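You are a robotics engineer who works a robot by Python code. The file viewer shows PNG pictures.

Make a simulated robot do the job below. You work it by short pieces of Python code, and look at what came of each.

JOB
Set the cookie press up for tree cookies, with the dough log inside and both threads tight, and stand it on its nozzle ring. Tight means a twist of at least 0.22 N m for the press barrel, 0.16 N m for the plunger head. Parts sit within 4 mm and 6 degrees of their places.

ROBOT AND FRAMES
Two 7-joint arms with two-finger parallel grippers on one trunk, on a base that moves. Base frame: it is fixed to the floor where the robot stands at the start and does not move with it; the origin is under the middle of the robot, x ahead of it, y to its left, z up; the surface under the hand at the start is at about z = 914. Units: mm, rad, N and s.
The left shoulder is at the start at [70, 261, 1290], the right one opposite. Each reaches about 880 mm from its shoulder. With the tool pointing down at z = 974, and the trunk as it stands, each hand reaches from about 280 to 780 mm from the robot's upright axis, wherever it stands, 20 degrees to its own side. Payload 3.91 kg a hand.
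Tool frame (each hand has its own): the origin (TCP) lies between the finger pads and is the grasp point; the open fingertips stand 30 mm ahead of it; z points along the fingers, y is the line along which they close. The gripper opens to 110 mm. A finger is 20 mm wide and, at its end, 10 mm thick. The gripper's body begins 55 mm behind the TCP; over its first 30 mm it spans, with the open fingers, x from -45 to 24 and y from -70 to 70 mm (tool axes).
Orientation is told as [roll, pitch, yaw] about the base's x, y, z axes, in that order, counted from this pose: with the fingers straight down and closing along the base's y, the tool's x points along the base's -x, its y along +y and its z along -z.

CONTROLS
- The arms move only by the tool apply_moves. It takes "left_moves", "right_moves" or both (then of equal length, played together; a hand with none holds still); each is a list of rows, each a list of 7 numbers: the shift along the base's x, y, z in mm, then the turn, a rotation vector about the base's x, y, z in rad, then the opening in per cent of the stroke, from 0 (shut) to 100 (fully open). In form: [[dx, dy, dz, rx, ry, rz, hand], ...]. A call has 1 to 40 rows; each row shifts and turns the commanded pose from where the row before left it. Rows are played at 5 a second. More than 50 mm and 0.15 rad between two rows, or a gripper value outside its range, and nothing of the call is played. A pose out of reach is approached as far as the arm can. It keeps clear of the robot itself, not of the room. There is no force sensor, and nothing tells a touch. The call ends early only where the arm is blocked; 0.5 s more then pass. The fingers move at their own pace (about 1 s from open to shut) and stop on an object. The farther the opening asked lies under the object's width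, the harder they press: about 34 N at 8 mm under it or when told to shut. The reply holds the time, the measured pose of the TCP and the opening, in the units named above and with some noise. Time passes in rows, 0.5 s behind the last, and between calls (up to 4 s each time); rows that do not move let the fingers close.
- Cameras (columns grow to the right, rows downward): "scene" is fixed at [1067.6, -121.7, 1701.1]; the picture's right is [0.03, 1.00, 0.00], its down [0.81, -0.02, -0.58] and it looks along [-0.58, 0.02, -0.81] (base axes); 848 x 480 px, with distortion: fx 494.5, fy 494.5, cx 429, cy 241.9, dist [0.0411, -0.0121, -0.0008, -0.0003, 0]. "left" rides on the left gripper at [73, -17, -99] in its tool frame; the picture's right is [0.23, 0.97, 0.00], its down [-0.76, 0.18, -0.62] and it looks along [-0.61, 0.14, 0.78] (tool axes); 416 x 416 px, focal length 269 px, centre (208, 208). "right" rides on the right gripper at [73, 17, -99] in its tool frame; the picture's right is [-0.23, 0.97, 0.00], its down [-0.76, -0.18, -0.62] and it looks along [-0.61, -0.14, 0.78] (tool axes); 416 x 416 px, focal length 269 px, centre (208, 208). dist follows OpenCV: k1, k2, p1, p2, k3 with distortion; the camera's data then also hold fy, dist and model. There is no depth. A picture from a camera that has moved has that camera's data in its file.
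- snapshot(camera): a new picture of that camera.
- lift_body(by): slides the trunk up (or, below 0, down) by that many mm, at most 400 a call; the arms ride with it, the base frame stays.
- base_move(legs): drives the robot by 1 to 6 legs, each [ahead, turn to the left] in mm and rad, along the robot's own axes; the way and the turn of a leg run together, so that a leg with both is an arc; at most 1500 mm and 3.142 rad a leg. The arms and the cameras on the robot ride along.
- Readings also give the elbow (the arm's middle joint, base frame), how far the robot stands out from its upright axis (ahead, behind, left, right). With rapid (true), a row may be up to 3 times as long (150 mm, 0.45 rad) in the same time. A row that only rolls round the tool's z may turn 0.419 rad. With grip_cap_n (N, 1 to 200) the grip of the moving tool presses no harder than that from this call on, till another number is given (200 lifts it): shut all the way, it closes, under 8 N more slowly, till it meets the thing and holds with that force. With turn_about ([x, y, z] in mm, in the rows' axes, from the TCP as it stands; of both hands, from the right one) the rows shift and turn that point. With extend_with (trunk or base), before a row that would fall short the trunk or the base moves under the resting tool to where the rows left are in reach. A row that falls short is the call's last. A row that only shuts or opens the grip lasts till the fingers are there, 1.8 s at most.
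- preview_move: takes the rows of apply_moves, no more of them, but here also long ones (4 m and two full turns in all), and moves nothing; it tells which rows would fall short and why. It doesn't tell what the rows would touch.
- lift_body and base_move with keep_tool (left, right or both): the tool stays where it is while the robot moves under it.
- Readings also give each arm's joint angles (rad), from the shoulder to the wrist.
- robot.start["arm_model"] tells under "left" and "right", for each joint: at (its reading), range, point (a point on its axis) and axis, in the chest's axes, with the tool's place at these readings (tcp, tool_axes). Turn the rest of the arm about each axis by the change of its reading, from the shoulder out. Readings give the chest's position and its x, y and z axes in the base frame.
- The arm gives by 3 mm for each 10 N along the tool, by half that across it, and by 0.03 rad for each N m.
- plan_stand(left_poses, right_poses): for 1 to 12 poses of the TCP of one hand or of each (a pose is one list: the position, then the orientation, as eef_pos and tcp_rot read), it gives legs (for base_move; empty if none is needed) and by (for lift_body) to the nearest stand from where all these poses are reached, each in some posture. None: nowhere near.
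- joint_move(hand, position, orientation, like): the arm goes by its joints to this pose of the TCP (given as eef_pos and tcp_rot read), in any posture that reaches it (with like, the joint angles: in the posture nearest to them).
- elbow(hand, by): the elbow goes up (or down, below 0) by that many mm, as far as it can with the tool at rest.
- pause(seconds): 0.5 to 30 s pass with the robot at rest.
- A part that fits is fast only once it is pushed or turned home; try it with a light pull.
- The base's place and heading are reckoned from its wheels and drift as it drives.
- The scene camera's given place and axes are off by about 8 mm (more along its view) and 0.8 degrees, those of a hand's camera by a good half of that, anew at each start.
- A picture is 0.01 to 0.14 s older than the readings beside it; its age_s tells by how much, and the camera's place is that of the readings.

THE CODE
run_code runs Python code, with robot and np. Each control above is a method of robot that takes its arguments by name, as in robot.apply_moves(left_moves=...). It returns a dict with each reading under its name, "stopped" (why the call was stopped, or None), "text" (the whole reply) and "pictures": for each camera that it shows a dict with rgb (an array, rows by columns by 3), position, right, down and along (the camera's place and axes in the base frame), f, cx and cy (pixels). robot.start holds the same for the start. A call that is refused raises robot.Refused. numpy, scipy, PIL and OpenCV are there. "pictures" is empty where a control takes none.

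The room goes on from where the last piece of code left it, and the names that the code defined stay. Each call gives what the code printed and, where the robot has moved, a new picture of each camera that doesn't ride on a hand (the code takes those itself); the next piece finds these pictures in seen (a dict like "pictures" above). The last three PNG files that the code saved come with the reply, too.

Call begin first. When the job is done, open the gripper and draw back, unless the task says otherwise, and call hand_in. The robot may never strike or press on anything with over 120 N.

Request:
begin()

```text
The code runs in /workdir/runs/start0.
clock: 0.0
left_eef_pos: [367.7, 121.0, 1229.3]
left_tcp_rot: [0.0, 0.0, 0.0]
left_opening: 110.0
left_joint angles: [2.213, 0.367, -1.564, 2.255, -1.346, 0.607, -2.751]
left_elbow: [363.3, 366.5, 1510.1]
right_eef_pos: [434.4, -299.5, 1241.2]
right_tcp_rot: [-0.001, 0.002, -0.001]
right_opening: 110.2
right_joint angles: [2.389, 0.742, -1.958, 2.082, -1.459, 0.602, 2.829]
right_elbow: [280.6, -493.5, 1499.4]
trunk travel left (down, up): [-800.0, 140.0]
robot x, y, heading: [1.3, -0.6, 0.0]
stands out: [485.0, 284.0, 429.0, 571.0]
chest position: [-0.9, 1.1, 1289.6]
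chest axes: [[1.0, 0.0, -0.0002], [0.0, 1.0, 0.0001], [0.0002, -0.0001, 1.0]]
at 0 s; pictures: scene
```

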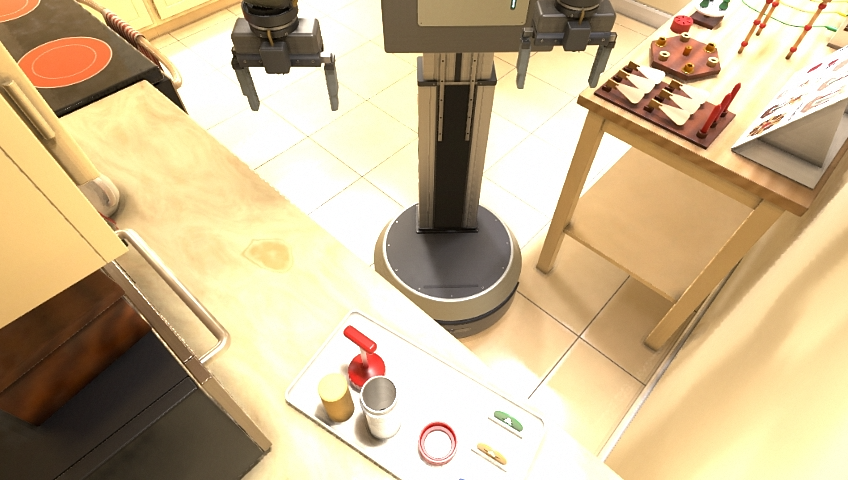

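```python
from PIL import Image
import cv2, json
print(robot.start.keys())
for k,v in robot.start.items():
    if k not in('pictures','text'): print(k,v)
print(robot.start['text'])
def save(p,name,scale=1,crop=None):
    a=p['rgb']
    if crop: a=a[crop[1]:crop[3],crop[0]:crop[2]]
    im=Image.fromarray(a)
    if scale!=1: im=im.resize((int(im.width*scale),int(im.height*scale)),Image.LANCZOS)
    im.save(name)
s=robot.snapshot(camera='scene')
print(s.keys())
p=s['pictures']['scene']
print({k:v for k,v in p.items() if k!='rgb'})
save(p,'s.png',4,(270,290,570,480))
for c in('left','right'):
    p=robot.snapshot(camera=c)['pictures'][c]
    print({k:v for k,v in p.items() if k!='rgb'})
    save(p,c+'.png',2)
```

```text
dict_keys(['stopped', 'text', 'clock', 'left_eef_pos', 'left_tcp_rot', 'left_opening', 'left_joint angles', 'left_elbow', 'right_eef_pos', 'right_tcp_rot', 'right_opening', 'right_joint angles', 'right_elbow', 'trunk travel left (down, up)', 'robot x, y, heading', 'stands out', 'chest position', 'chest axes', 'pictures', 'arm_model'])
stopped None
clock 0.0
left_eef_pos [367.7, 121.0, 1229.3]
left_tcp_rot [0.0, 0.0, 0.0]
left_opening 110.0
left_joint angles [2.213, 0.367, -1.564, 2.255, -1.346, 0.607, -2.751]
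left_elbow [363.3, 366.5, 1510.1]
right_eef_pos [434.4, -299.5, 1241.2]
right_tcp_rot [-0.001, 0.002, -0.001]
right_opening 110.2
right_joint angles [2.389, 0.742, -1.958, 2.082, -1.459, 0.602, 2.829]
right_elbow [280.6, -493.5, 1499.4]
trunk travel left (down, up) [-800.0, 140.0]
robot x, y, heading [1.3, -0.6, 0.0]
stands out [485.0, 284.0, 429.0, 571.0]
chest position [-0.9, 1.1, 1289.6]
chest axes [[1.0, 0.0, -0.0002], [0.0, 1.0, 0.0001], [0.0002, -0.0001, 1.0]]
arm_model {'left': {'at': [2.2122, 0.36617, -1.56451, 2.25409, -1.34617, 0.60807, -2.75012], 'range': [[-1.15192, 2.96706], [-0.40143, 2.56563], [-2.56563, 2.56563], [0.03491, 2.51327], [-1.46608, 1.46608], [-2.00713, 2.00713], [-3.00197, 3.00197]], 'point': [[69.8, 187.9, 0.1], [69.8, 260.3, 0.1], [154.7, 300.9, 63.5], [361.6, 366.8, 218.3], [326.5, 136.6, 193.6], [367.5, 119.8, 130.0], [367.5, 119.8, 75.0]], 'axis': [[0.0, -1.0, 0.0001], [-0.5985, 0.0001, 0.8011], [-0.748, -0.3581, -0.5588], [0.6003, -0.006, -0.7998], [-0.7588, 0.3119, -0.5718], [0.3802, 0.9249, -0.0001], [-0.0006, 0.0003, 1.0]], 'slides': [False, False, False, False, False, False, False], 'tcp': [367.6, 119.7, -60.0], 'tool_axes': [[-1.0, -0.0014, -0.0006], [-0.0013, 1.0, -0.0003], [0.0006, -0.0003, -1.0]]}, 'right': {'at': [2.38883, 0.74194, -1.95861, 2.08235, -1.45997, 0.60144, 2.82848], 'range': [[-1.15192, 2.96706], [-0.40143, 2.56563], [-2.56563, 2.56563], [0.03491, 2.51327], [-1.46608, 1.46608], [-2.00713, 2.00713], [-3.00197, 3.00197]], 'point': [[69.8, -187.7, 0.1], [69.8, -260.0, 0.1], [127.0, -336.7, 61.2], [282.3, -494.6, 209.8], [391.8, -287.6, 206.3], [433.5, -301.2, 142.4], [433.5, -301.2, 87.4]], 'axis': [[0.0, -1.0, 0.0001], [0.7299, -0.0001, -0.6836], [0.5039, -0.6757, 0.5381], [-0.5009, 0.2789, 0.8193], [0.7838, -0.2552,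 0.5661], [0.3093, 0.951, 0.0005], [0.0004, 0.0004, -1.0]], 'slides': [False, False, False, False, False, False, False], 'tcp': [433.6, -301.1, -47.6], 'tool_axes': [[-1.0, 0.0014, -0.0004], [0.0014, 1.0, 0.0004], [0.0004, 0.0004, -1.0]]}}
clock: 0.0
left_eef_pos: [367.7, 121.0, 1229.3]
left_tcp_rot: [0.0, 0.0, 0.0]
left_opening: 110.0
left_joint angles: [2.213, 0.367, -1.564, 2.255, -1.346, 0.607, -2.751]
left_elbow: [363.3, 366.5, 1510.1]
right_eef_pos: [434.4, -299.5, 1241.2]
right_tcp_rot: [-0.001, 0.002, -0.001]
right_opening: 110.2
right_joint angles: [2.389, 0.742, -1.958, 2.082, -1.459, 0.602, 2.829]
right_elbow: [280.6, -493.5, 1499.4]
trunk travel left (down, up): [-800.0, 140.0]
robot x, y, heading: [1.3, -0.6, 0.0]
stands out: [485.0, 284.0, 429.0, 571.0]
chest position: [-0.9, 1.1, 1289.6]
chest axes: [[1.0, 0.0, -0.0002], [0.0, 1.0, 0.0001], [0.0002, -0.0001, 1.0]]
dict_keys(['stopped', 'text', 'taken', 'pictures'])
{'position': array([1067.6, -121.7, 1701.1]), 'right': array([0.0279, 0.9996, 0.    ]), 'down': array([ 0.8123, -0.0227, -0.5828]), 'along': array([-0.5825,  0.0163, -0.8126]), 'f': 494.5, 'cx': 429.0, 'cy': 241.9, 'fy': 494.5, 'dist': array([ 0.0411, -0.0121, -0.0008, -0.0003,  0.    ]), 'model': 'radial', 'age_s': 0.024}
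{'position': array([ 294.4,  103.9, 1328.4]), 'right': array([-0.2286,  0.9735, -0.001 ]), 'down': array([0.7618, 0.1795, 0.6225]), 'along': array([ 0.6062,  0.1415, -0.7826]), 'f': 268.9, 'cx': 208.0, 'cy': 208.0, 'age_s': 0.021}
{'position': array([ 360.1, -283.4, 1340.5]), 'right': array([2.282e-01, 9.736e-01, 7.000e-04]), 'down': array([ 0.7616, -0.179 ,  0.6229]), 'along': array([ 0.6066, -0.1416, -0.7823]), 'f': 268.9, 'cx': 208.0, 'cy': 208.0, 'age_s': 0.046}
at 0 s; pictures: s.png, left.png, right.png
```

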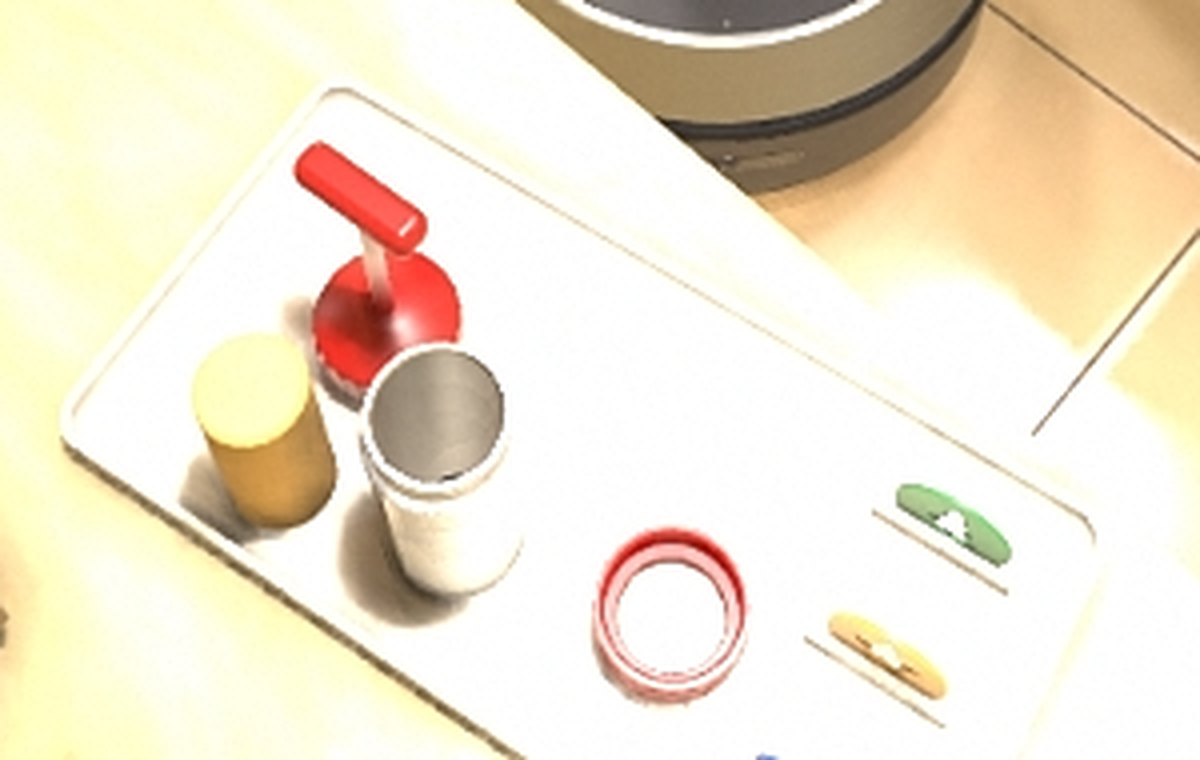

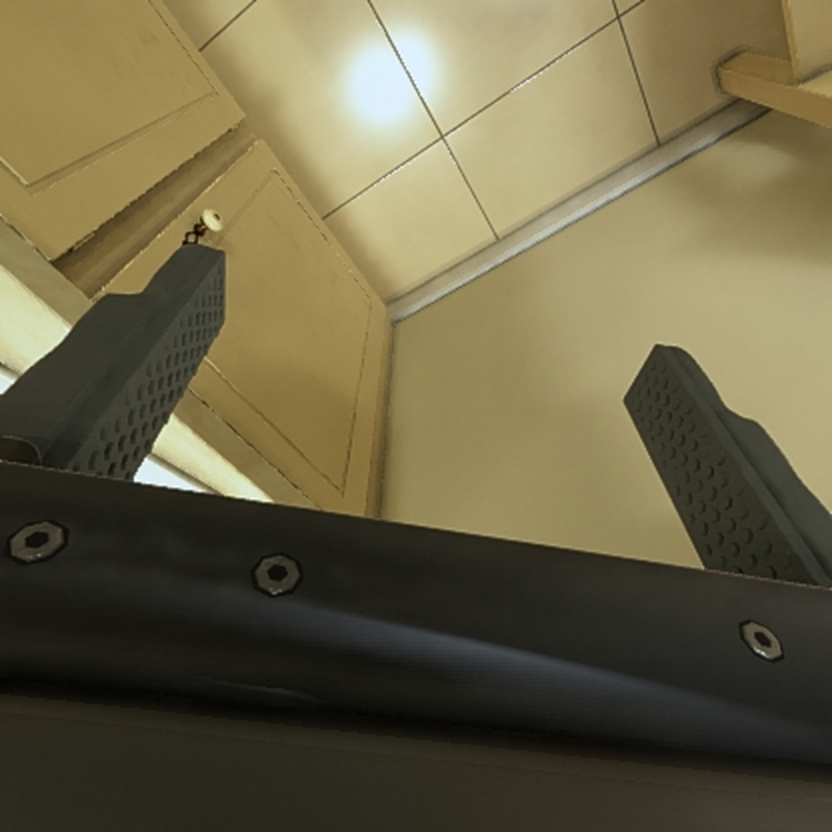

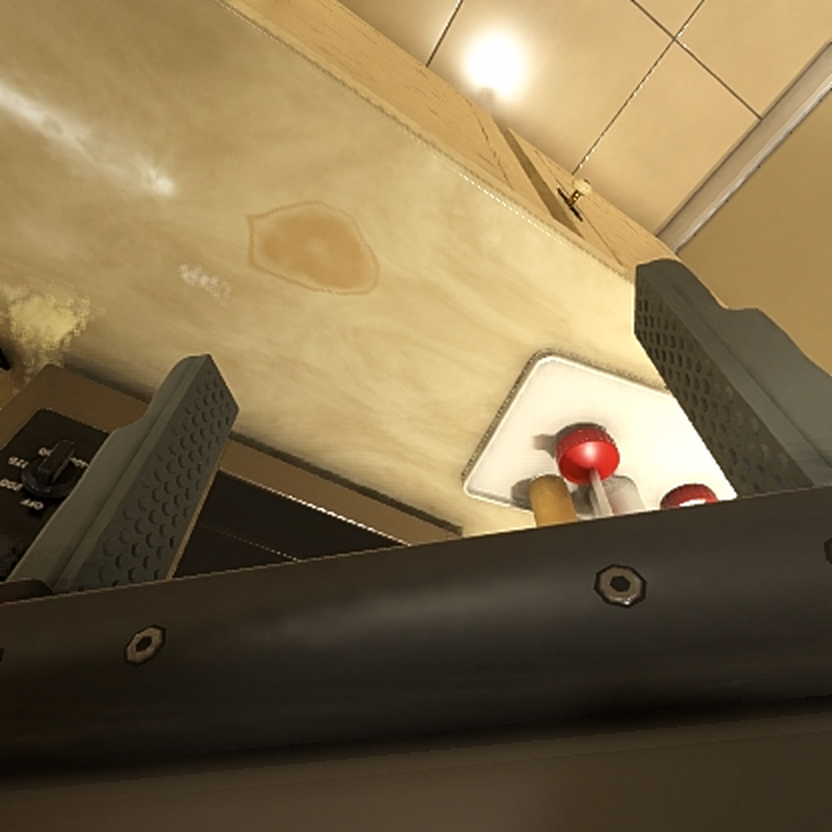

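```python
from scipy.spatial.transform import Rotation as Rot
np.set_printoptions(precision=3,suppress=True,linewidth=160)
def ray(p,u,v):
    if 'dist' in p:
        K=np.array([[p['f'],0,p['cx']],[0,p.get('fy',p['f']),p['cy']],[0,0,1.]])
        x,y=cv2.undistortPoints(np.array([[[u,v]]],float),K,np.array(p['dist']))[0,0]
    else:
        x,y=(u-p['cx'])/p['f'],(v-p['cy'])/p['f']
    d=np.array(p['right'])*x+np.array(p['down'])*y+np.array(p['along'])
    return np.array(p['position'],float),d/np.linalg.norm(d)
def onz(p,u,v,z):
    o,d=ray(p,u,v); return o+d*(z-o[2])/d[2]
def proj(p,P):
    P=np.atleast_2d(np.array(P,float))-np.array(p['position'])
    c=np.stack([P@p['right'],P@p['down'],P@p['along']],1)
    x=c[:,0]/c[:,2];y=c[:,1]/c[:,2]
    if 'dist' in p:
        k1,k2,p1,p2,k3=p['dist'];r2=x*x+y*y;s=1+k1*r2+k2*r2*r2+k3*r2**3
        x,y=x*s+2*p1*x*y+p2*(r2+2*x*x), y*s+p1*(r2+2*y*y)+2*p2*x*y
    return np.stack([x*p['f']+p['cx'],y*p.get('fy',p['f'])+p['cy']],1)
def tri(rays):
    A=np.zeros((3,3));b=np.zeros(3)
    for o,d in rays:
        M=np.eye(3)-np.outer(d,d);A+=M;b+=M@o
    X=np.linalg.solve(A,b)
    return X,[float(np.linalg.norm(np.cross(X-o,d))) for o,d in rays]
S0=s['pictures']['scene']
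for n,(u,v) in dict(plunger=(367,373),dough=(339,409),barrel=(383,424),ring=(437,445),green=(508,425),yellow=(491,458),blue=(462,490),tray1=(355,313),tray2=(286,400),tray3=(544,421),edge1=(145,82),edge2=(620,480),oven1=(270,450),oven2=(115,262),).items():
    print(n,onz(S0,u,v,917))
print(onz(S0,648,122,800),onz(S0,545,272,0),onz(S0,655,347,0),onz(S0,590,478,0),onz(S0,690,325,0))
save(S0,'s.png',2)
```

```text
plunger [ 766.477 -214.672  917.   ]
dough [ 823.162 -255.621  917.   ]
barrel [ 848.021 -186.259  917.   ]
ring [ 880.829 -104.419  917.   ]
green [854.742   5.608 917.   ]
yellow [900.992 -25.341 917.   ]
blue [942.097 -71.06  917.   ]
tray1 [ 656.398 -240.935  917.   ]
tray2 [ 806.348 -340.147  917.   ]
tray3 [850.104  61.719 917.   ]
edge1 [  -3.014 -798.435  917.   ]
edge2 [934.238 156.641 917.   ]
oven1 [ 879.875 -352.964  917.   ]
oven2 [ 535.729 -693.834  917.   ]
[ 42.712 494.818 800.   ] [ 11.284 377.635   0.   ] [342.825 722.771   0.   ] [770.884 390.416   0.   ] [258.473 878.097   0.   ]
at 0 s; pictures: s.png
```

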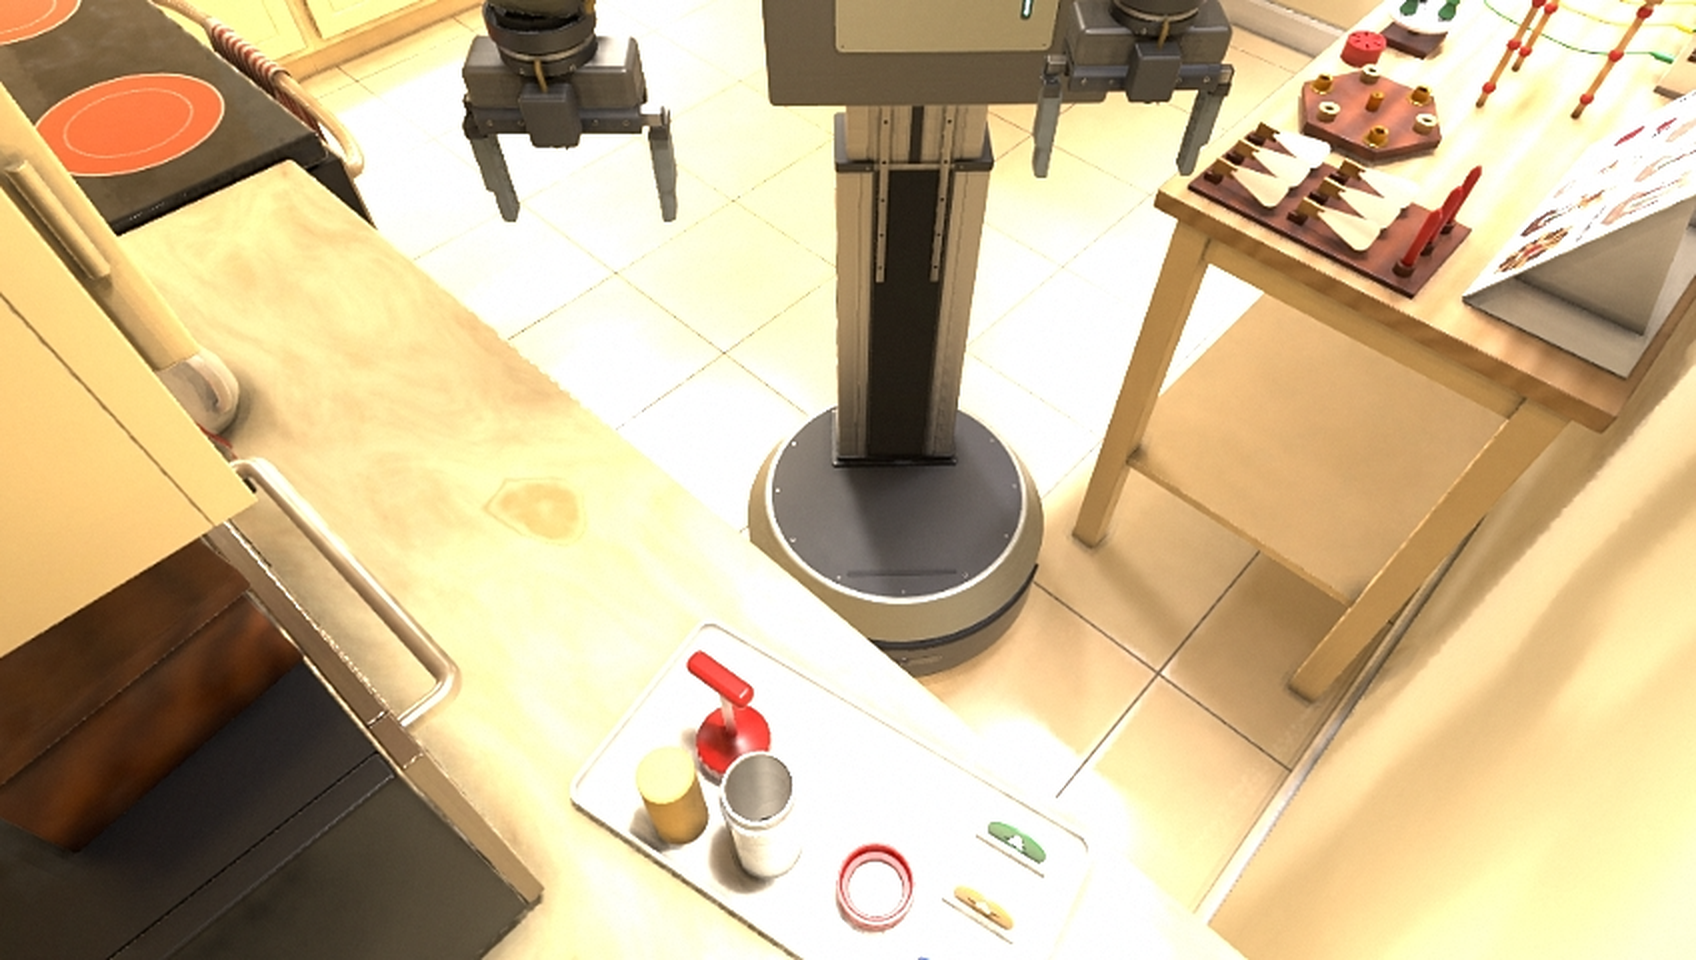

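```python
R0=np.diag([-1.,1,-1])
ST={'r':robot.start}
def rpy2R(r): return Rot.from_euler('xyz',r).as_matrix()@R0
def R2rpy(R): return Rot.from_matrix(R@R0.T).as_euler('xyz')
def pose(h):
    r=ST['r']; return np.array(r[h+'_eef_pos'],float),rpy2R(r[h+'_tcp_rot'])
GR={'left':100,'right':100}
def show(r=None,hands=('left','right')):
    r=r or ST['r']
    for h in hands:
        print(h,r[h+'_eef_pos'],r[h+'_tcp_rot'],'open',r[h+'_opening'],'q',r[h+'_joint angles'],'elb',r[h+'_elbow'])
    print('stopped',r['stopped'],'t',r['clock'],'base',r['robot x, y, heading'],'chest',r['chest position'],'out',r['stands out'])
def upd(r):
    ST['r']=r
    if r['stopped']: print('STOPPED:',r['stopped'])
    return r
def mkrows(p0,Ra,p1,Rb,g,step=30,astep=0.12,n=None):
    d=np.array(p1,float)-p0; rv=Rot.from_matrix(Rb@Ra.T).as_rotvec()
    n=n or int(max(1,np.ceil(np.linalg.norm(d)/step),np.ceil(np.linalg.norm(rv)/astep)))
    return [list(map(float,np.r_[d/n,rv/n,g])) for _ in range(n)]
def play(h,rows,**kw):
    for i in range(0,len(rows),40):
        r=upd(robot.apply_moves(**{h+'_moves':rows[i:i+40]},**kw))
        if r['stopped']: break
    return r
def goto(h,p=None,R=None,g=None,step=30,astep=0.12,**kw):
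    p0,Ra=pose(h)
    if g is not None: GR[h]=g
    rows=mkrows(p0,Ra,p0 if p is None else p,Ra if R is None else R,GR[h],step,astep)
    return play(h,rows,**kw)
def prev(h,p,R):
    p0,Ra=pose(h)
    rows=mkrows(p0,Ra,p,R,GR[h],n=1)
    return robot.preview_move(**{h+'_moves':rows})['text']
def snap(c,name=None,scale=2,crop=None):
    p=robot.snapshot(camera=c)['pictures'][c]
    if name: save(p,name,scale,crop)
    return p
def Rz(a): return Rot.from_rotvec([0,0,a]).as_matrix()
def Ry(a): return Rot.from_rotvec([0,a,0]).as_matrix()
def Rx(a): return Rot.from_rotvec([a,0,0]).as_matrix()
L0=snap('left')
print('wall',onz(L0,194,152,0),onz(L0,360,60,0),'cab',onz(L0,161,108,0))
for z in (1350,1400,1450): print(onz(S0,127,247,z),onz(S0,0,330,z))
for z in (800,850,900): print(onz(S0,579,98,z),onz(S0,808,210,z))
print(prev('right',[434,-300,1241],Ry(-1.0)@R0))
print(prev('right',[434,-300,1241],Rz(np.pi*0.95)@R0))
print(prev('right',[434,-300,1241],Rz(-np.pi*0.95)@R0))
```

```text
wall [963.492 181.715   0.   ] [362.476 803.617   0.   ] cab [769.796 -21.099   0.   ]
[ 814.23  -373.038 1350.   ] [ 889.288 -442.017 1350.   ]
[ 850.312 -337.245 1400.   ] [ 914.682 -396.401 1400.   ]
[ 886.395 -301.452 1450.   ] [ 940.075 -350.785 1450.   ]
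[-63.47  331.445 800.   ] [356.253 772.039 800.   ]
[ -0.71  306.301 850.   ] [395.724 722.447 850.   ]
[ 62.051 281.157 900.   ] [435.195 672.856 900.   ]
right hand would fall short: row 1 (row 1: joint 5, 7 at its end (1 is at the shoulder); short by 1.0 mm and 0.716 rad; the last pose is in reach with the trunk moved by -250.0 mm; with extend_with the robot looks for a place from which the rows are in reach)
every row is in reach
right hand would fall short: row 1 (row 1: joint 5, 7 at its end (1 is at the shoulder); short by 1.0 mm and 2.793 rad; another posture of the arm reaches the last pose; with extend_with the robot looks for a place from which the rows are in reach)
at 0 s; pictures: scene
```

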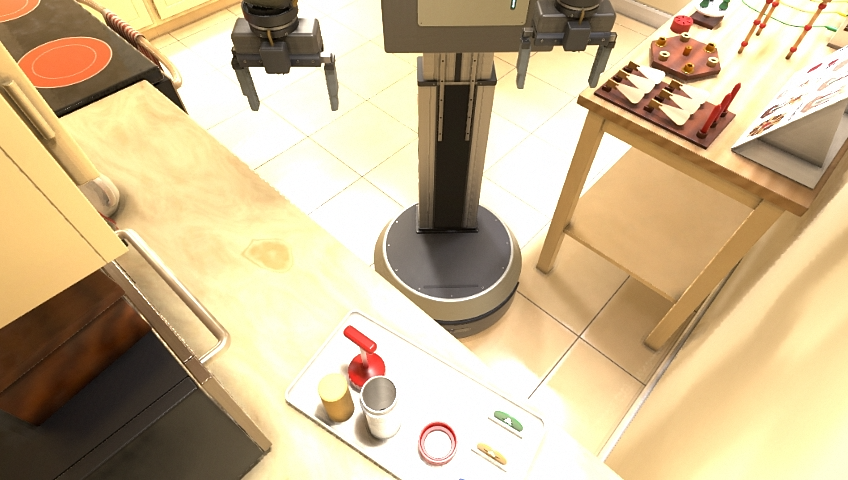

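```python
print(prev('right',[720,-130,1200],R0))
r=goto('right',[720,-130,1200],R0)
show()
V1=snap('right','r.png',2)
```

```text
right hand would fall short: row 1 (row 1: joint 3 at its end (1 is at the shoulder); short by 49.0 mm and 0.0 rad; another posture of the arm reaches the last pose; with extend_with the robot looks for a place from which the rows are in reach)
left [367.9, 120.7, 1229.3] [0.0, 0.0, 0.0] open 110.0 q [2.213, 0.367, -1.566, 2.253, -1.346, 0.609, -2.751] elb [363.3, 366.5, 1510.1]
right [677.8, -154.1, 1206.1] [0.003, -0.004, -0.001] open 110.2 q [2.063, -0.112, -2.573, 0.737, -1.185, 1.089, 2.382] elb [410.5, -200.7, 1441.9]
stopped None t 2.9 base [1.3, -0.6, 0.0] chest [-0.9, 1.0, 1289.4] out [731.0, 284.0, 429.0, 323.0]
at 3 s; pictures: scene, r.png
```

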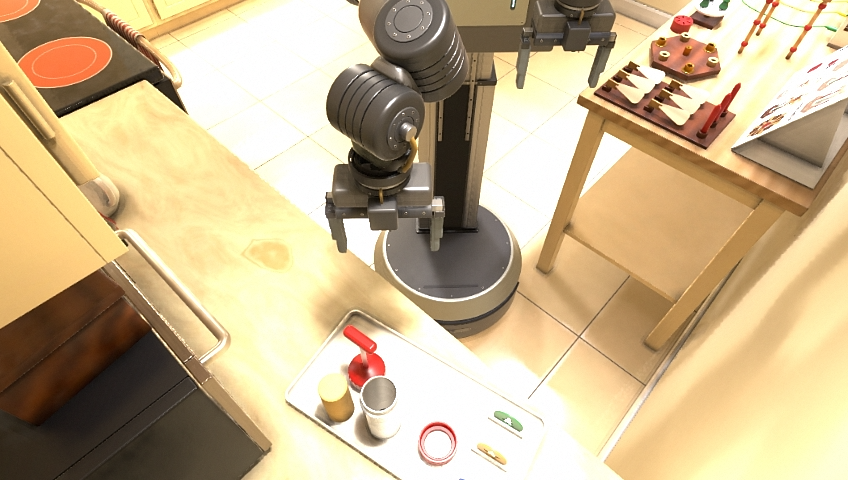

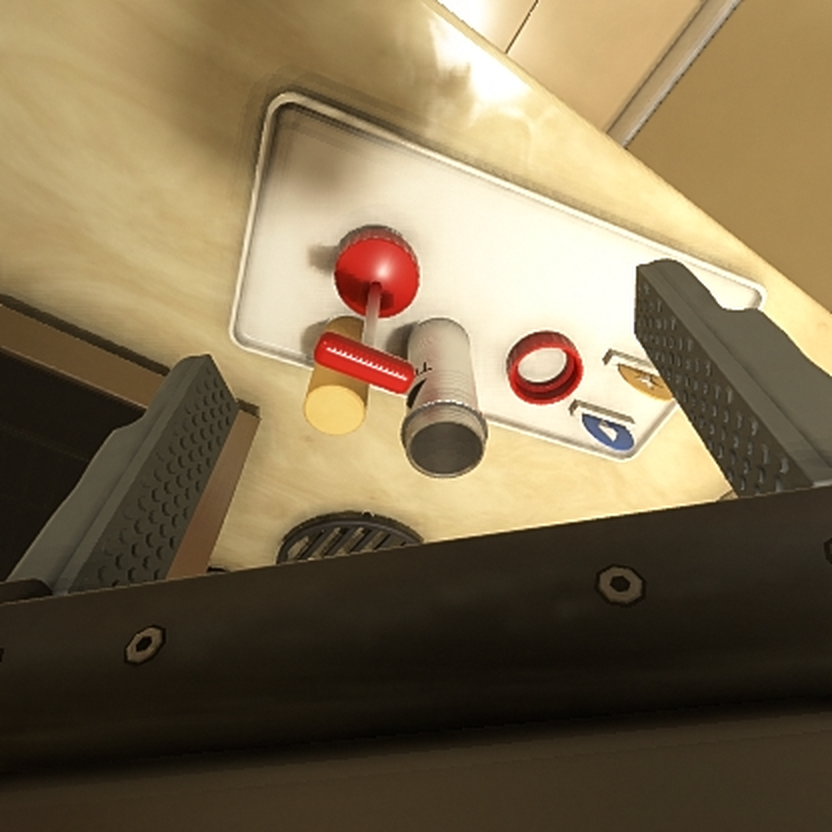

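```python
save(V1,'r.png',6,(140,100,350,250))
S1=seen['scene']
def T2(a,b): 
    X,e=tri([ray(S0,*a),ray(V1,b[0]/2,b[1]/2)]); return X,np.round(e,1)
print('barrel top',T2((379,394),(445,448)))
print('dough top',T2((333,387),(335,409)))
print('handle',T2((360,339),(366,365)))
print('ring',T2((438,442),(546,372)))
print('tray corner',T2((355,313),(280,93)))
print('tray corner2',T2((286,400),(232,345)))
print('yellow',T2((492,454),(648,383)))
```

```text
barrel top (array([ 843.502, -176.382, 1039.437]), array([6.3, 6.3]))
dough top (array([ 820.126, -247.595, 1004.448]), array([4.1, 4.1]))
handle (array([ 765.441, -206.896, 1043.444]), array([5.1, 5.1]))
ring (array([878.302, -93.904, 928.704]), array([9.2, 9.2]))
tray corner (array([ 639.186, -241.598,  881.939]), array([4.7, 4.7]))
tray corner2 (array([ 803.333, -342.249,  907.277]), array([0.6, 0.6]))
yellow (array([898.52, -16.19, 942.89]), array([10.5, 10.5]))
at 3 s; pictures: r.png
```

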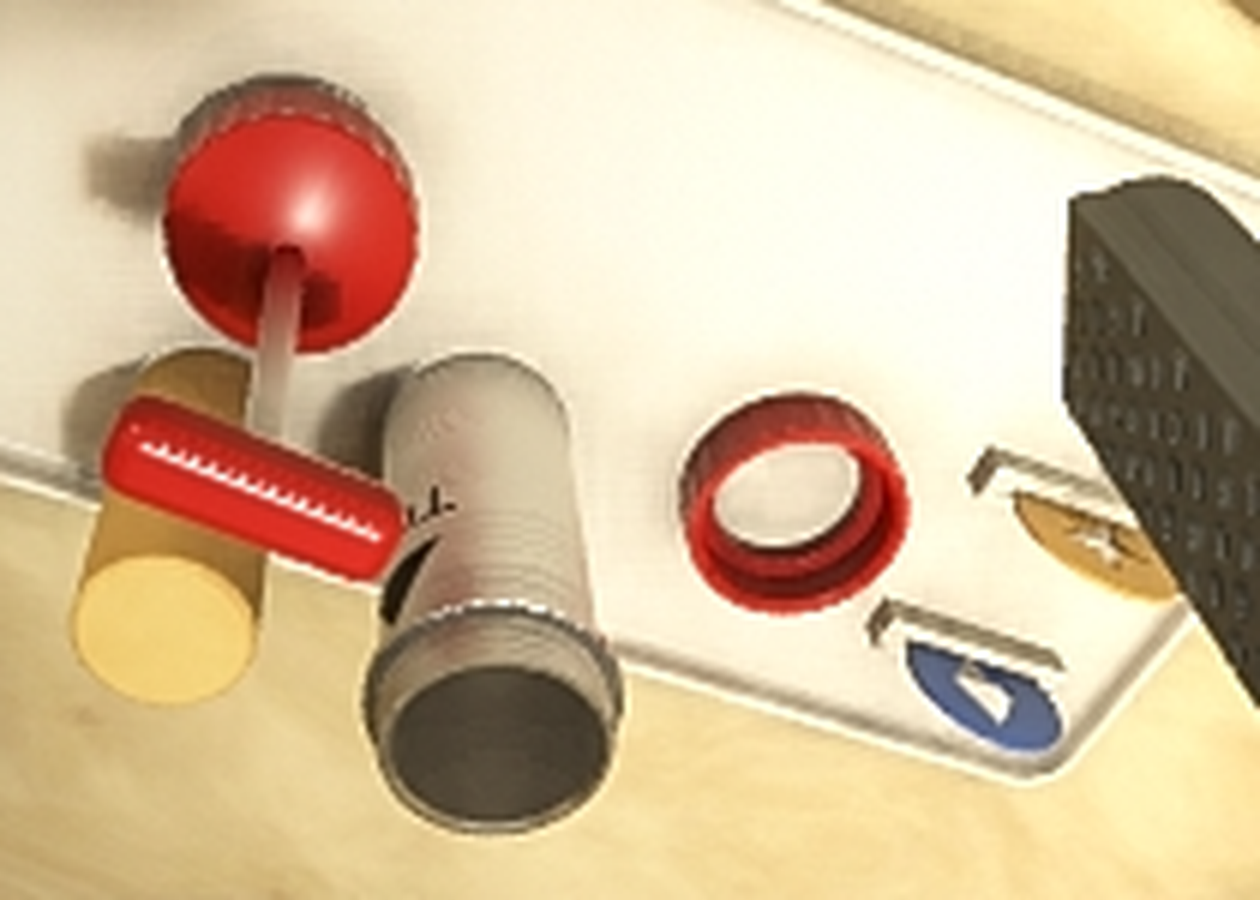

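```python
from scipy.optimize import least_squares
AM=robot.start['arm_model']
def fk(h,q):
    m=AM[h];R=np.eye(3);t=np.zeros(3);pts=[]
    for i in range(7):
        a=np.array(m['axis'][i]);a=a/np.linalg.norm(a);p=np.array(m['point'][i])
        pts.append(R@p+t)
        Ri=Rot.from_rotvec(a*(q[i]-m['at'][i])).as_matrix()
        t=R@(p-Ri@p)+t;R=R@Ri
    return R@np.array(m['tcp'])+t,R@np.array(m['tool_axes']).T,np.array(pts)
def fkw(h,q,base):
    Rb=Rz(base[2]);tb=np.array([base[0],base[1],base[3]])
    p,R,pts=fk(h,q);return Rb@p+tb,Rb@R,pts@Rb.T+tb
print(fkw('right',ST['r']['right_joint angles'],(-0.9,1,0,1289.4)))
N=np.array([0.7137,-0.7004,0]);E=np.array([0.7004,0.7137,0])
def NE(n,e,z=0): return N*n+E*e+np.array([0,0,z])
def ne(P): P=np.array(P);return np.array([P@N,P@E,P[2]])
def ik(h,p,R,base,q0=None,tries=12,seed=0):
    rg=np.array(AM[h]['range']);rs=np.random.RandomState(seed);out=[]
    mid=rg.mean(1);half=(rg[:,1]-rg[:,0])/2
    def f(q):
        pp,RR,_=fkw(h,q,base)
        return np.r_[(pp-p),300*Rot.from_matrix(RR@R.T).as_rotvec(),1.0*((q-mid)/half)**3]
    for k in range(tries):
        qi=np.array(q0) if (k==0 and q0 is not None) else rg[:,0]+rs.rand(7)*2*half
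        so=least_squares(f,np.clip(qi,rg[:,0]+1e-3,rg[:,1]-1e-3),bounds=(rg[:,0],rg[:,1]),max_nfev=60)
        if np.linalg.norm(so.fun[:6])<2:
            if not any(np.abs(so.x-o[1]).max()<0.25 for o in out): out.append((so.cost,so.x))
    out.sort(key=lambda a:a[0]);return [o[1] for o in out]
def Rtool(az,alpha,camtop=True):
    # fingers point to azimuth az, alpha below the horizontal; camera on top / far side
    z=np.array([np.cos(az)*np.cos(alpha),np.sin(az)*np.cos(alpha),-np.sin(alpha)])
    x=np.array([np.cos(az)*np.sin(alpha),np.sin(az)*np.sin(alpha),np.cos(alpha)])
    if not camtop:x=-x
    return np.stack([x,np.cross(z,x),z],1)
def test(h,p,R,base,name=''):
    qs=ik(h,p,R,base,tries=6)
    print(name,h,'none' if not qs else '')
    for q in qs[:3]:
        pts=fkw(h,q,base)[2];print('    ',np.round(q,2),'elb',np.round(ne(pts[3])))
d2r=np.pi/180
b=NE(130,150);base=(b[0],b[1],-45*d2r,1290)
print(b)
test('left',NE(590,600,945),Rtool(-33*d2r,0.1),base,'disc')
test('left',NE(702,542,945),Rtool(-45*d2r,np.pi/2),base,'ring')
test('left',NE(767,393,1000),Rtool(-45*d2r,np.pi/2),base,'dough')
test('left',NE(620,230,1040),Rtool(-45*d2r,np.pi/2),base,'screw')
test('left',NE(620,230,1200),Rtool(-45*d2r,np.pi/2),base,'screwhigh')
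test('right',NE(610,220,940),Rtool(-5*d2r,0.3),base,'hold')
test('right',NE(610,220,980),Rtool(-5*d2r,0.0),base,'hold2')
```

```text
(array([ 676.284, -154.327, 1205.457]), array([[-1.   ,  0.   ,  0.003],
       [ 0.   ,  1.   ,  0.002],
       [-0.003,  0.002, -1.   ]]), array([[  68.9  , -186.7  , 1289.5  ],
       [  68.898, -259.   , 1289.5  ],
       [ 168.309, -246.3  , 1342.83 ],
       [ 411.009, -200.204, 1443.351],
       [ 625.741, -107.488, 1431.306],
       [ 675.606, -154.766, 1395.455],
       [ 675.768, -154.66 , 1340.455]]))
[197.841  16.003   0.   ]
disc left 
     [-0.23  0.94 -0.66  2.03  0.98 -0.37 -2.55] elb [ 175.  705. 1053.]
     [-0.42  0.57 -0.05  2.05  0.42 -0.3  -2.69] elb [103. 612. 985.]
ring left 
     [ 1.66  0.73 -2.07  1.41 -1.15  0.13 -0.88] elb [ 506.  638. 1302.]
     [ 1.71 -0.15  2.18  1.44  1.01  0.21  0.27] elb [ 578.  373. 1326.]
dough left 
     [ 1.76  0.33 -2.15  1.2  -1.14  0.35 -0.68] elb [ 566.  504. 1342.]
     [ 1.82 -0.34  2.3   1.23  1.02  0.42  0.64] elb [ 560.  302. 1359.]
screw left 
     [ 1.92  0.16 -2.06  1.82 -1.07  0.23  0.07] elb [ 562.  439. 1406.]
screwhigh left 
     [ 2.28  0.16 -2.04  1.79 -1.08  0.61  0.04] elb [ 498.  441. 1526.]
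hold right 
     [ 0.73  0.29 -1.71  1.87  0.69 -0.78 -2.55] elb [ 441. -192. 1011.]
     [-0.08 -0.2  -0.45  1.89 -0.23 -0.68  3.  ] elb [198. -22. 921.]
hold2 right 
     [ 0.58  0.28 -1.59  1.85  0.8  -0.43 -2.74] elb [ 402. -187.  979.]
     [-0.12 -0.22 -0.38  1.87 -0.34 -0.34  3.  ] elb [184. -17. 922.]
at 3 s; pictures: none, as the robot has not moved
```

```python
r=goto('right',[434,-300,1241],R0)
show()
r=upd(robot.base_move(legs=[[185,0],[0,-44.5*d2r]]))
show()
```

```text
left [367.3, 120.6, 1231.3] [0.0, 0.0, 0.0] open 110.0 q [2.211, 0.367, -1.566, 2.253, -1.346, 0.607, -2.751] elb [363.3, 366.5, 1510.1]
right [432.9, -300.5, 1241.2] [0.005, -0.009, 0.0] open 110.2 q [2.482, 0.716, -2.108, 2.1, -1.33, 0.613, 2.848] elb [269.8, -488.5, 1520.3]
stopped None t 5.4 base [1.3, -0.6, 0.0] chest [0.4, -0.3, 1290.8] out [482.0, 284.0, 429.0, 567.0]
left [533.6, -166.2, 1229.0] [0.001, -0.002, -0.754] open 110.0 q [2.211, 0.365, -1.564, 2.255, -1.346, 0.607, -2.749] elb [699.7, 18.1, 1504.9]
right [293.5, -517.2, 1241.6] [0.002, -0.006, -0.756] open 110.2 q [2.48, 0.714, -2.108, 2.096, -1.333, 0.614, 2.845] elb [43.9, -537.5, 1518.5]
stopped None t 9.1 base [183.3, -0.8, -0.758] chest [185.6, 0.6, 1289.3] out [483.0, 284.0, 430.0, 565.0]
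at 9 s; pictures: scene
```

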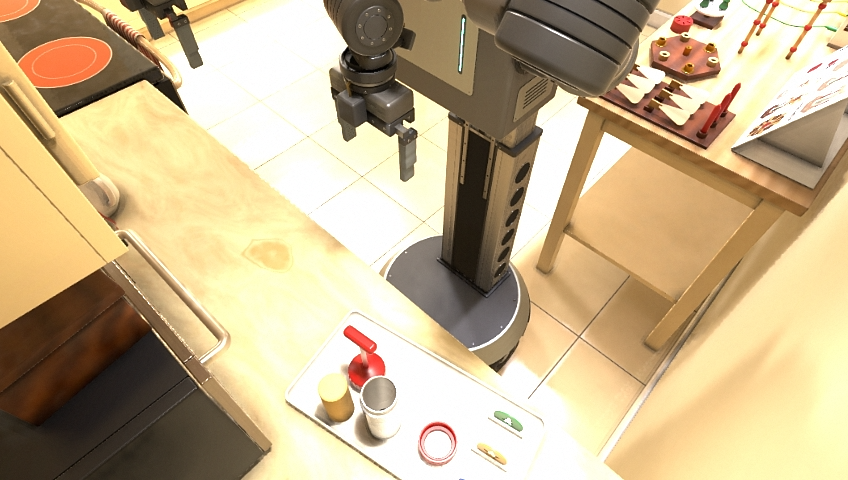

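```python
def curbase():
    r=ST['r'];c=r['chest position'];ax=r['chest axes'][0]
    return (c[0],c[1],np.arctan2(ax[1],ax[0]),c[2])
def sh():
    r=ST['r']
    for h in('left','right'):
        print(h,'ne',np.round(ne(r[h+'_eef_pos']),1),'xyz',r[h+'_eef_pos'],'rpy',r[h+'_tcp_rot'],'open',r[h+'_opening'],'q',r[h+'_joint angles'],'elb',np.round(ne(r[h+'_elbow'])))
    print('stopped',r['stopped'],'t',r['clock'],'chest',r['chest position'],'out',r['stands out'])
Rd=Rz(-40*d2r)@R0
print(prev('left',NE(530,420,1130),Rd))
goto('left',NE(530,420,1130),Rd);sh()
print(prev('left',NE(560,540,1060),Rd))
V2=snap('left','l.png',2)
```

```text
left hand would fall short: row 1 (row 1: joint 5, 7 at its end (1 is at the shoulder); short by 43.0 mm and 0.017 rad; the last pose is in reach with the trunk moved by -150.0 mm; with extend_with the robot looks for a place from which the rows are in reach)
left ne [ 521.1  384.2 1152.5] xyz [641.1, -90.8, 1152.5] rpy [-0.003, 0.0, -0.708] open 110.0 q [2.035, 0.712, -1.676, 2.361, -1.459, 0.387, -3.011] elb [ 469.  619. 1426.]
right ne [ 570.9 -164.  1241.2] xyz [292.6, -516.9, 1241.2] rpy [0.003, -0.006, -0.756] open 110.2 q [2.478, 0.716, -2.108, 2.098, -1.332, 0.613, 2.845] elb [ 410. -355. 1520.]
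stopped None t 11.0 chest [183.9, 0.3, 1291.1] out [483.0, 284.0, 552.0, 567.0]
left hand would fall short: row 1 (row 1: joint 5, 7 at its end (1 is at the shoulder); short by 182.0 mm and 0.0 rad; another posture of the arm reaches the last pose; with extend_with the robot looks for a place from which the rows are in reach)
at 11 s; pictures: scene, l.png
```

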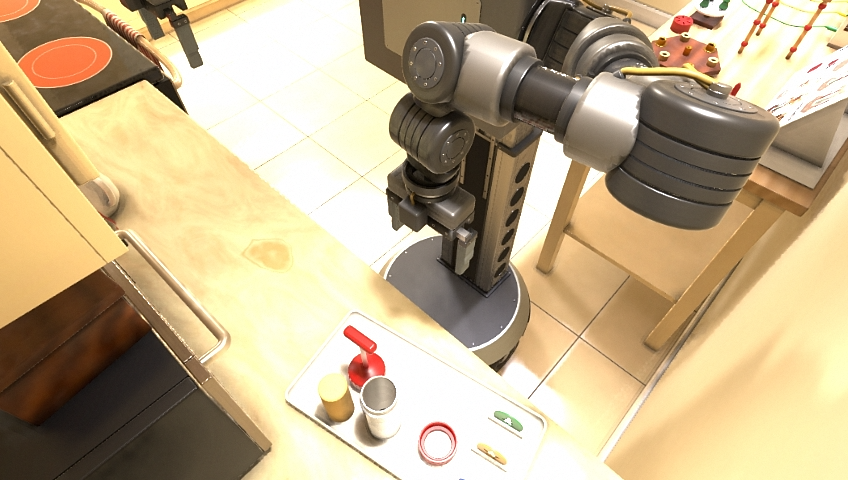

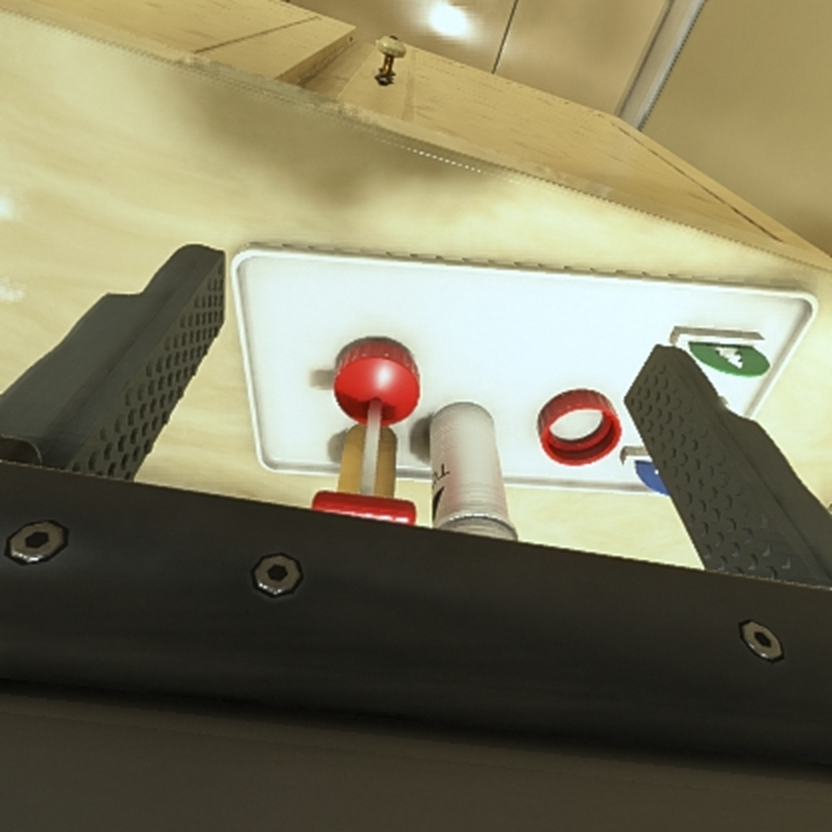

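```python
im=Image.fromarray(V2['rgb'][::-1,::-1]).crop((0,150,280,270)).resize((1680,720),Image.LANCZOS);im.save('l.png')
base=curbase();print(base)
for al in (10,25,45):
    test('left',NE(590,600,950),Rtool(-33*d2r,al*d2r),base,'disc al%d'%al)
for al in (10,25,45):
    test('left',NE(590,600,950),Rtool(-33*d2r,al*d2r),base[:3]+(1150,),'low disc al%d'%al)
for al in (10,25,45):
    test('left',NE(590,600,950),Rtool(-33*d2r,al*d2r),base[:3]+(1400,),'high disc al%d'%al)
test('left',NE(606,603,950),Rtool(-33*d2r,90*d2r),base,'disc vertical')
```

```text
(183.9, 0.3, np.float64(-0.7570404846024558), 1291.1)
disc al10 left 
     [-0.15  1.05 -0.74  2.04  0.93 -0.47 -2.44] elb [ 181.  709. 1084.]
     [-0.37  0.79 -0.23  2.05  0.54 -0.42 -2.54] elb [ 122.  654. 1028.]
     [ 1.26 -0.12  2.24  2.04  0.77 -1.99  0.24] elb [ 551.  375. 1158.]
disc al25 left 
     [ 0.09  1.26 -0.99  2.14  0.73 -0.78 -2.16] elb [ 219.  744. 1153.]
     [-0.31  1.03 -0.31  2.15  0.38 -0.76 -2.25] elb [ 156.  709. 1088.]
     [ 1.25 -0.27  2.05  2.14  0.59 -1.73  0.62] elb [ 545.  323. 1159.]
disc al45 left 
     [ 0.33  1.35 -0.79  2.17 -0.47 -0.88 -1.27] elb [ 244.  756. 1200.]
     [ 0.29 -0.11  0.59  2.15  0.98 -1.65  1.73] elb [329. 367. 937.]
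     [ 1.76  0.27  2.47  2.15  1.18 -0.95 -0.77] elb [ 551.  518. 1335.]
low disc al10 left 
     [-0.19  0.43  0.56  2.38 -0.58 -0.8  -2.27] elb [156. 563. 814.]
     [-0.23  1.28 -0.47  2.39  0.87 -0.79 -2.44] elb [ 188.  748. 1024.]
     [ 0.92 -0.33  1.32  2.39  1.04 -1.95  0.92] elb [495. 300. 935.]
low disc al25 left 
     [ 0.29  1.58 -0.83  2.41  0.17 -0.99 -1.61] elb [ 214.  770. 1139.]
     [ 0.39 -0.02  0.53  2.43  1.03 -1.79  1.79] elb [363. 401. 809.]
low disc al45 left 
     [ 1.64  1.43 -1.63  2.37 -1.17 -0.67 -0.59] elb [ 273.  762. 1154.]
     [ 2.2   0.2   2.29  2.36  1.06 -0.68 -0.73] elb [ 501.  494. 1350.]
     [ 0.3   0.88 -0.32  2.37  1.47 -2.01  2.56] elb [293. 677. 921.]
high disc al10 left 
     [-0.11  0.86 -0.82  1.67  0.9  -0.24 -2.34] elb [ 183.  662. 1135.]
     [-0.33  0.35  0.11  1.72  0.11 -0.07 -2.75] elb [ 107.  523. 1056.]
     [ 0.04 -0.21  1.1   1.67 -0.9  -0.24  3.  ] elb [ 227.  340. 1025.]
high disc al25 left 
     [ 0.1   1.07 -1.11  1.82  0.79 -0.58 -2.15] elb [ 225.  709. 1195.]
     [-0.33  0.52  0.02  1.85  0.07 -0.45 -2.59] elb [ 114.  576. 1079.]
     [ 1.2  -0.01  2.36  1.8   0.93 -1.66 -0.06] elb [ 541.  414. 1243.]
high disc al45 left 
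     [ 0.29  1.2  -1.07  1.92  0.05 -0.8  -1.65] elb [ 250.  735. 1250.]
     [ 1.24 -0.14  2.12  1.87  0.99 -1.26  0.12] elb [ 549.  372. 1263.]
     [ 0.5  -0.33  1.51  1.87 -0.98 -1.27  2.74] elb [ 376.  301. 1078.]
disc vertical left 
     [ 1.69  1.02 -2.05  1.68 -1.19  0.02 -0.74] elb [ 412.  702. 1303.]
     [ 1.75 -0.05  2.15  1.71  0.99  0.1   0.11] elb [ 572.  406. 1342.]
     [-1.11  2.34  0.38  1.74 -0.69  0.18 -0.55] elb [ 448.  658. 1386.]
at 11 s; pictures: l.png
```

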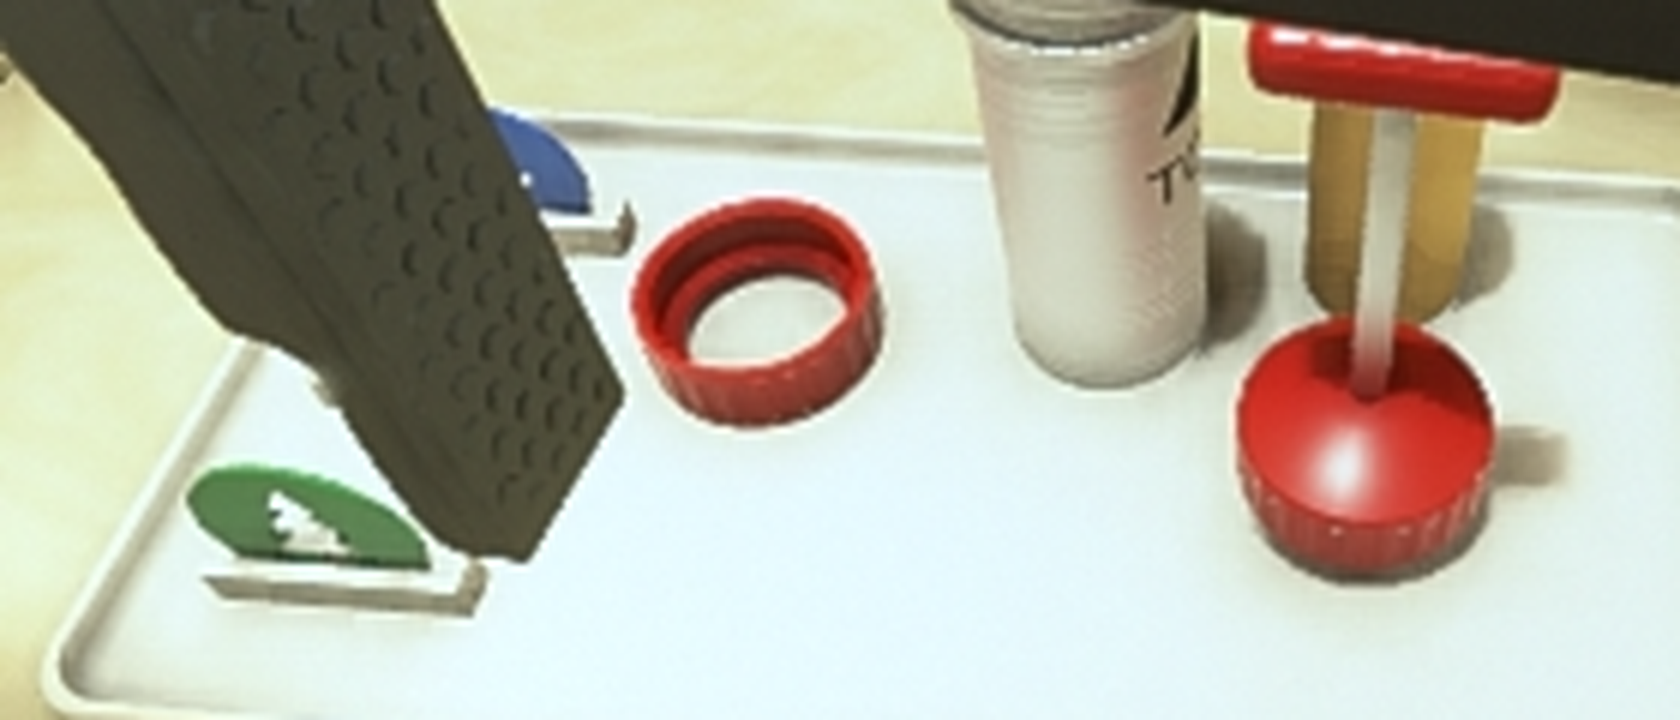

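```python
for i in range(4):
    p=snap('left');print(p['position'],p['right'],p['along'])
p0,Ra=pose('left')
rows=mkrows(p0,Ra,NE(600,380,1150),Rz(0*d2r)@R0,100,n=1)
rows+=mkrows(NE(600,380,1150),Rz(0*d2r)@R0,NE(670,440,1130),Rz(45*d2r)@R0,100,n=1)
rows+=[[0,0,0,0,0,60*d2r,100]]*4
print(robot.preview_move(left_moves=rows)['text'])
```

```text
[ 576.1  -56.7 1251.7] [ 0.46   0.888 -0.003] [ 0.551 -0.288 -0.783]
[ 576.1  -56.7 1251.7] [ 0.46   0.888 -0.003] [ 0.551 -0.288 -0.783]
[ 576.1  -56.7 1251.7] [ 0.46   0.888 -0.003] [ 0.551 -0.288 -0.783]
[ 576.1  -56.7 1251.7] [ 0.46   0.888 -0.003] [ 0.551 -0.288 -0.783]
every row is in reach
at 11 s; pictures: scene
```

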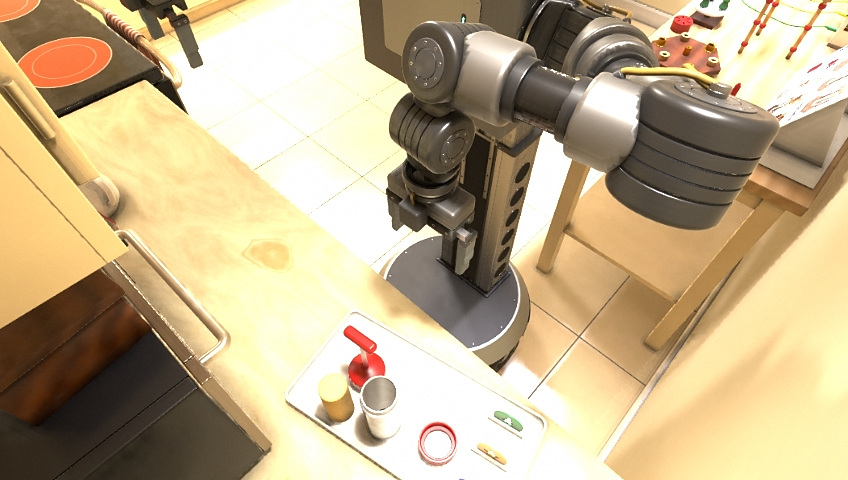

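```python
CAMT={'left':np.array([73,-17,-99.]),'right':np.array([73,17,-99.])}
VL=[V2]
def camcheck(h,p):
    P,R=pose(h);Rc=np.stack([p['right'],p['down'],p['along']],1)
    return R.T@(p['position']-P),(R.T@Rc).T
goto('left',NE(600,380,1150),Rz(0)@R0);VL.append(snap('left'));print(camcheck('left',VL[-1]))
for yw in (45,105,165,225,285):
    goto('left',NE(670,440,1130),Rz(yw*d2r)@R0,astep=0.14);VL.append(snap('left'));print(camcheck('left',VL[-1])[0],ne(ST['r']['left_elbow']))
sh()
def mosaic(ps,name,cols=3,scale=1.5,rows_keep=300):
    ims=[cv2.resize(p['rgb'][:rows_keep],None,fx=scale,fy=scale,interpolation=cv2.INTER_CUBIC) for p in ps]
    while len(ims)%cols: ims.append(np.zeros_like(ims[0]))
    Image.fromarray(np.vstack([np.hstack(ims[i:i+cols]) for i in range(0,len(ims),cols)])).save(name)
mosaic(VL[1:],'m.png')
```

```text
(array([ 71.767, -16.613, -99.928]), array([[ 0.228,  0.974, -0.003],
       [-0.762,  0.176, -0.623],
       [-0.606,  0.144,  0.782]]))
[ 72.894 -17.69  -98.608] [ 482.522  585.194 1443.4  ]
[ 73.621 -17.251 -99.344] [ 485.743  589.335 1446.8  ]
[  74.133  -16.787 -100.241] [ 482.631  589.223 1443.5  ]
[ 74.259 -15.829 -99.325] [ 484.844  583.97  1447.3  ]
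[ 73.17  -17.36  -99.728] [ 481.353  588.669 1438.2  ]
left ne [ 671.2  441.1 1130.2] xyz [788.0, -155.3, 1130.2] rpy [0.002, -0.004, -1.303] open 110.0 q [2.093, 0.604, -2.105, 1.709, -1.293, 0.387, 2.068] elb [ 481.  589. 1438.]
right ne [ 571.1 -163.8 1241.4] xyz [292.9, -517.0, 1241.4] rpy [0.003, -0.006, -0.756] open 110.2 q [2.482, 0.714, -2.108, 2.096, -1.333, 0.616, 2.843] elb [ 410. -351. 1520.]
stopped None t 23.7 chest [184.1, 0.1, 1290.0] out [597.0, 284.0, 534.0, 566.0]
at 24 s; pictures: scene, m.png
```

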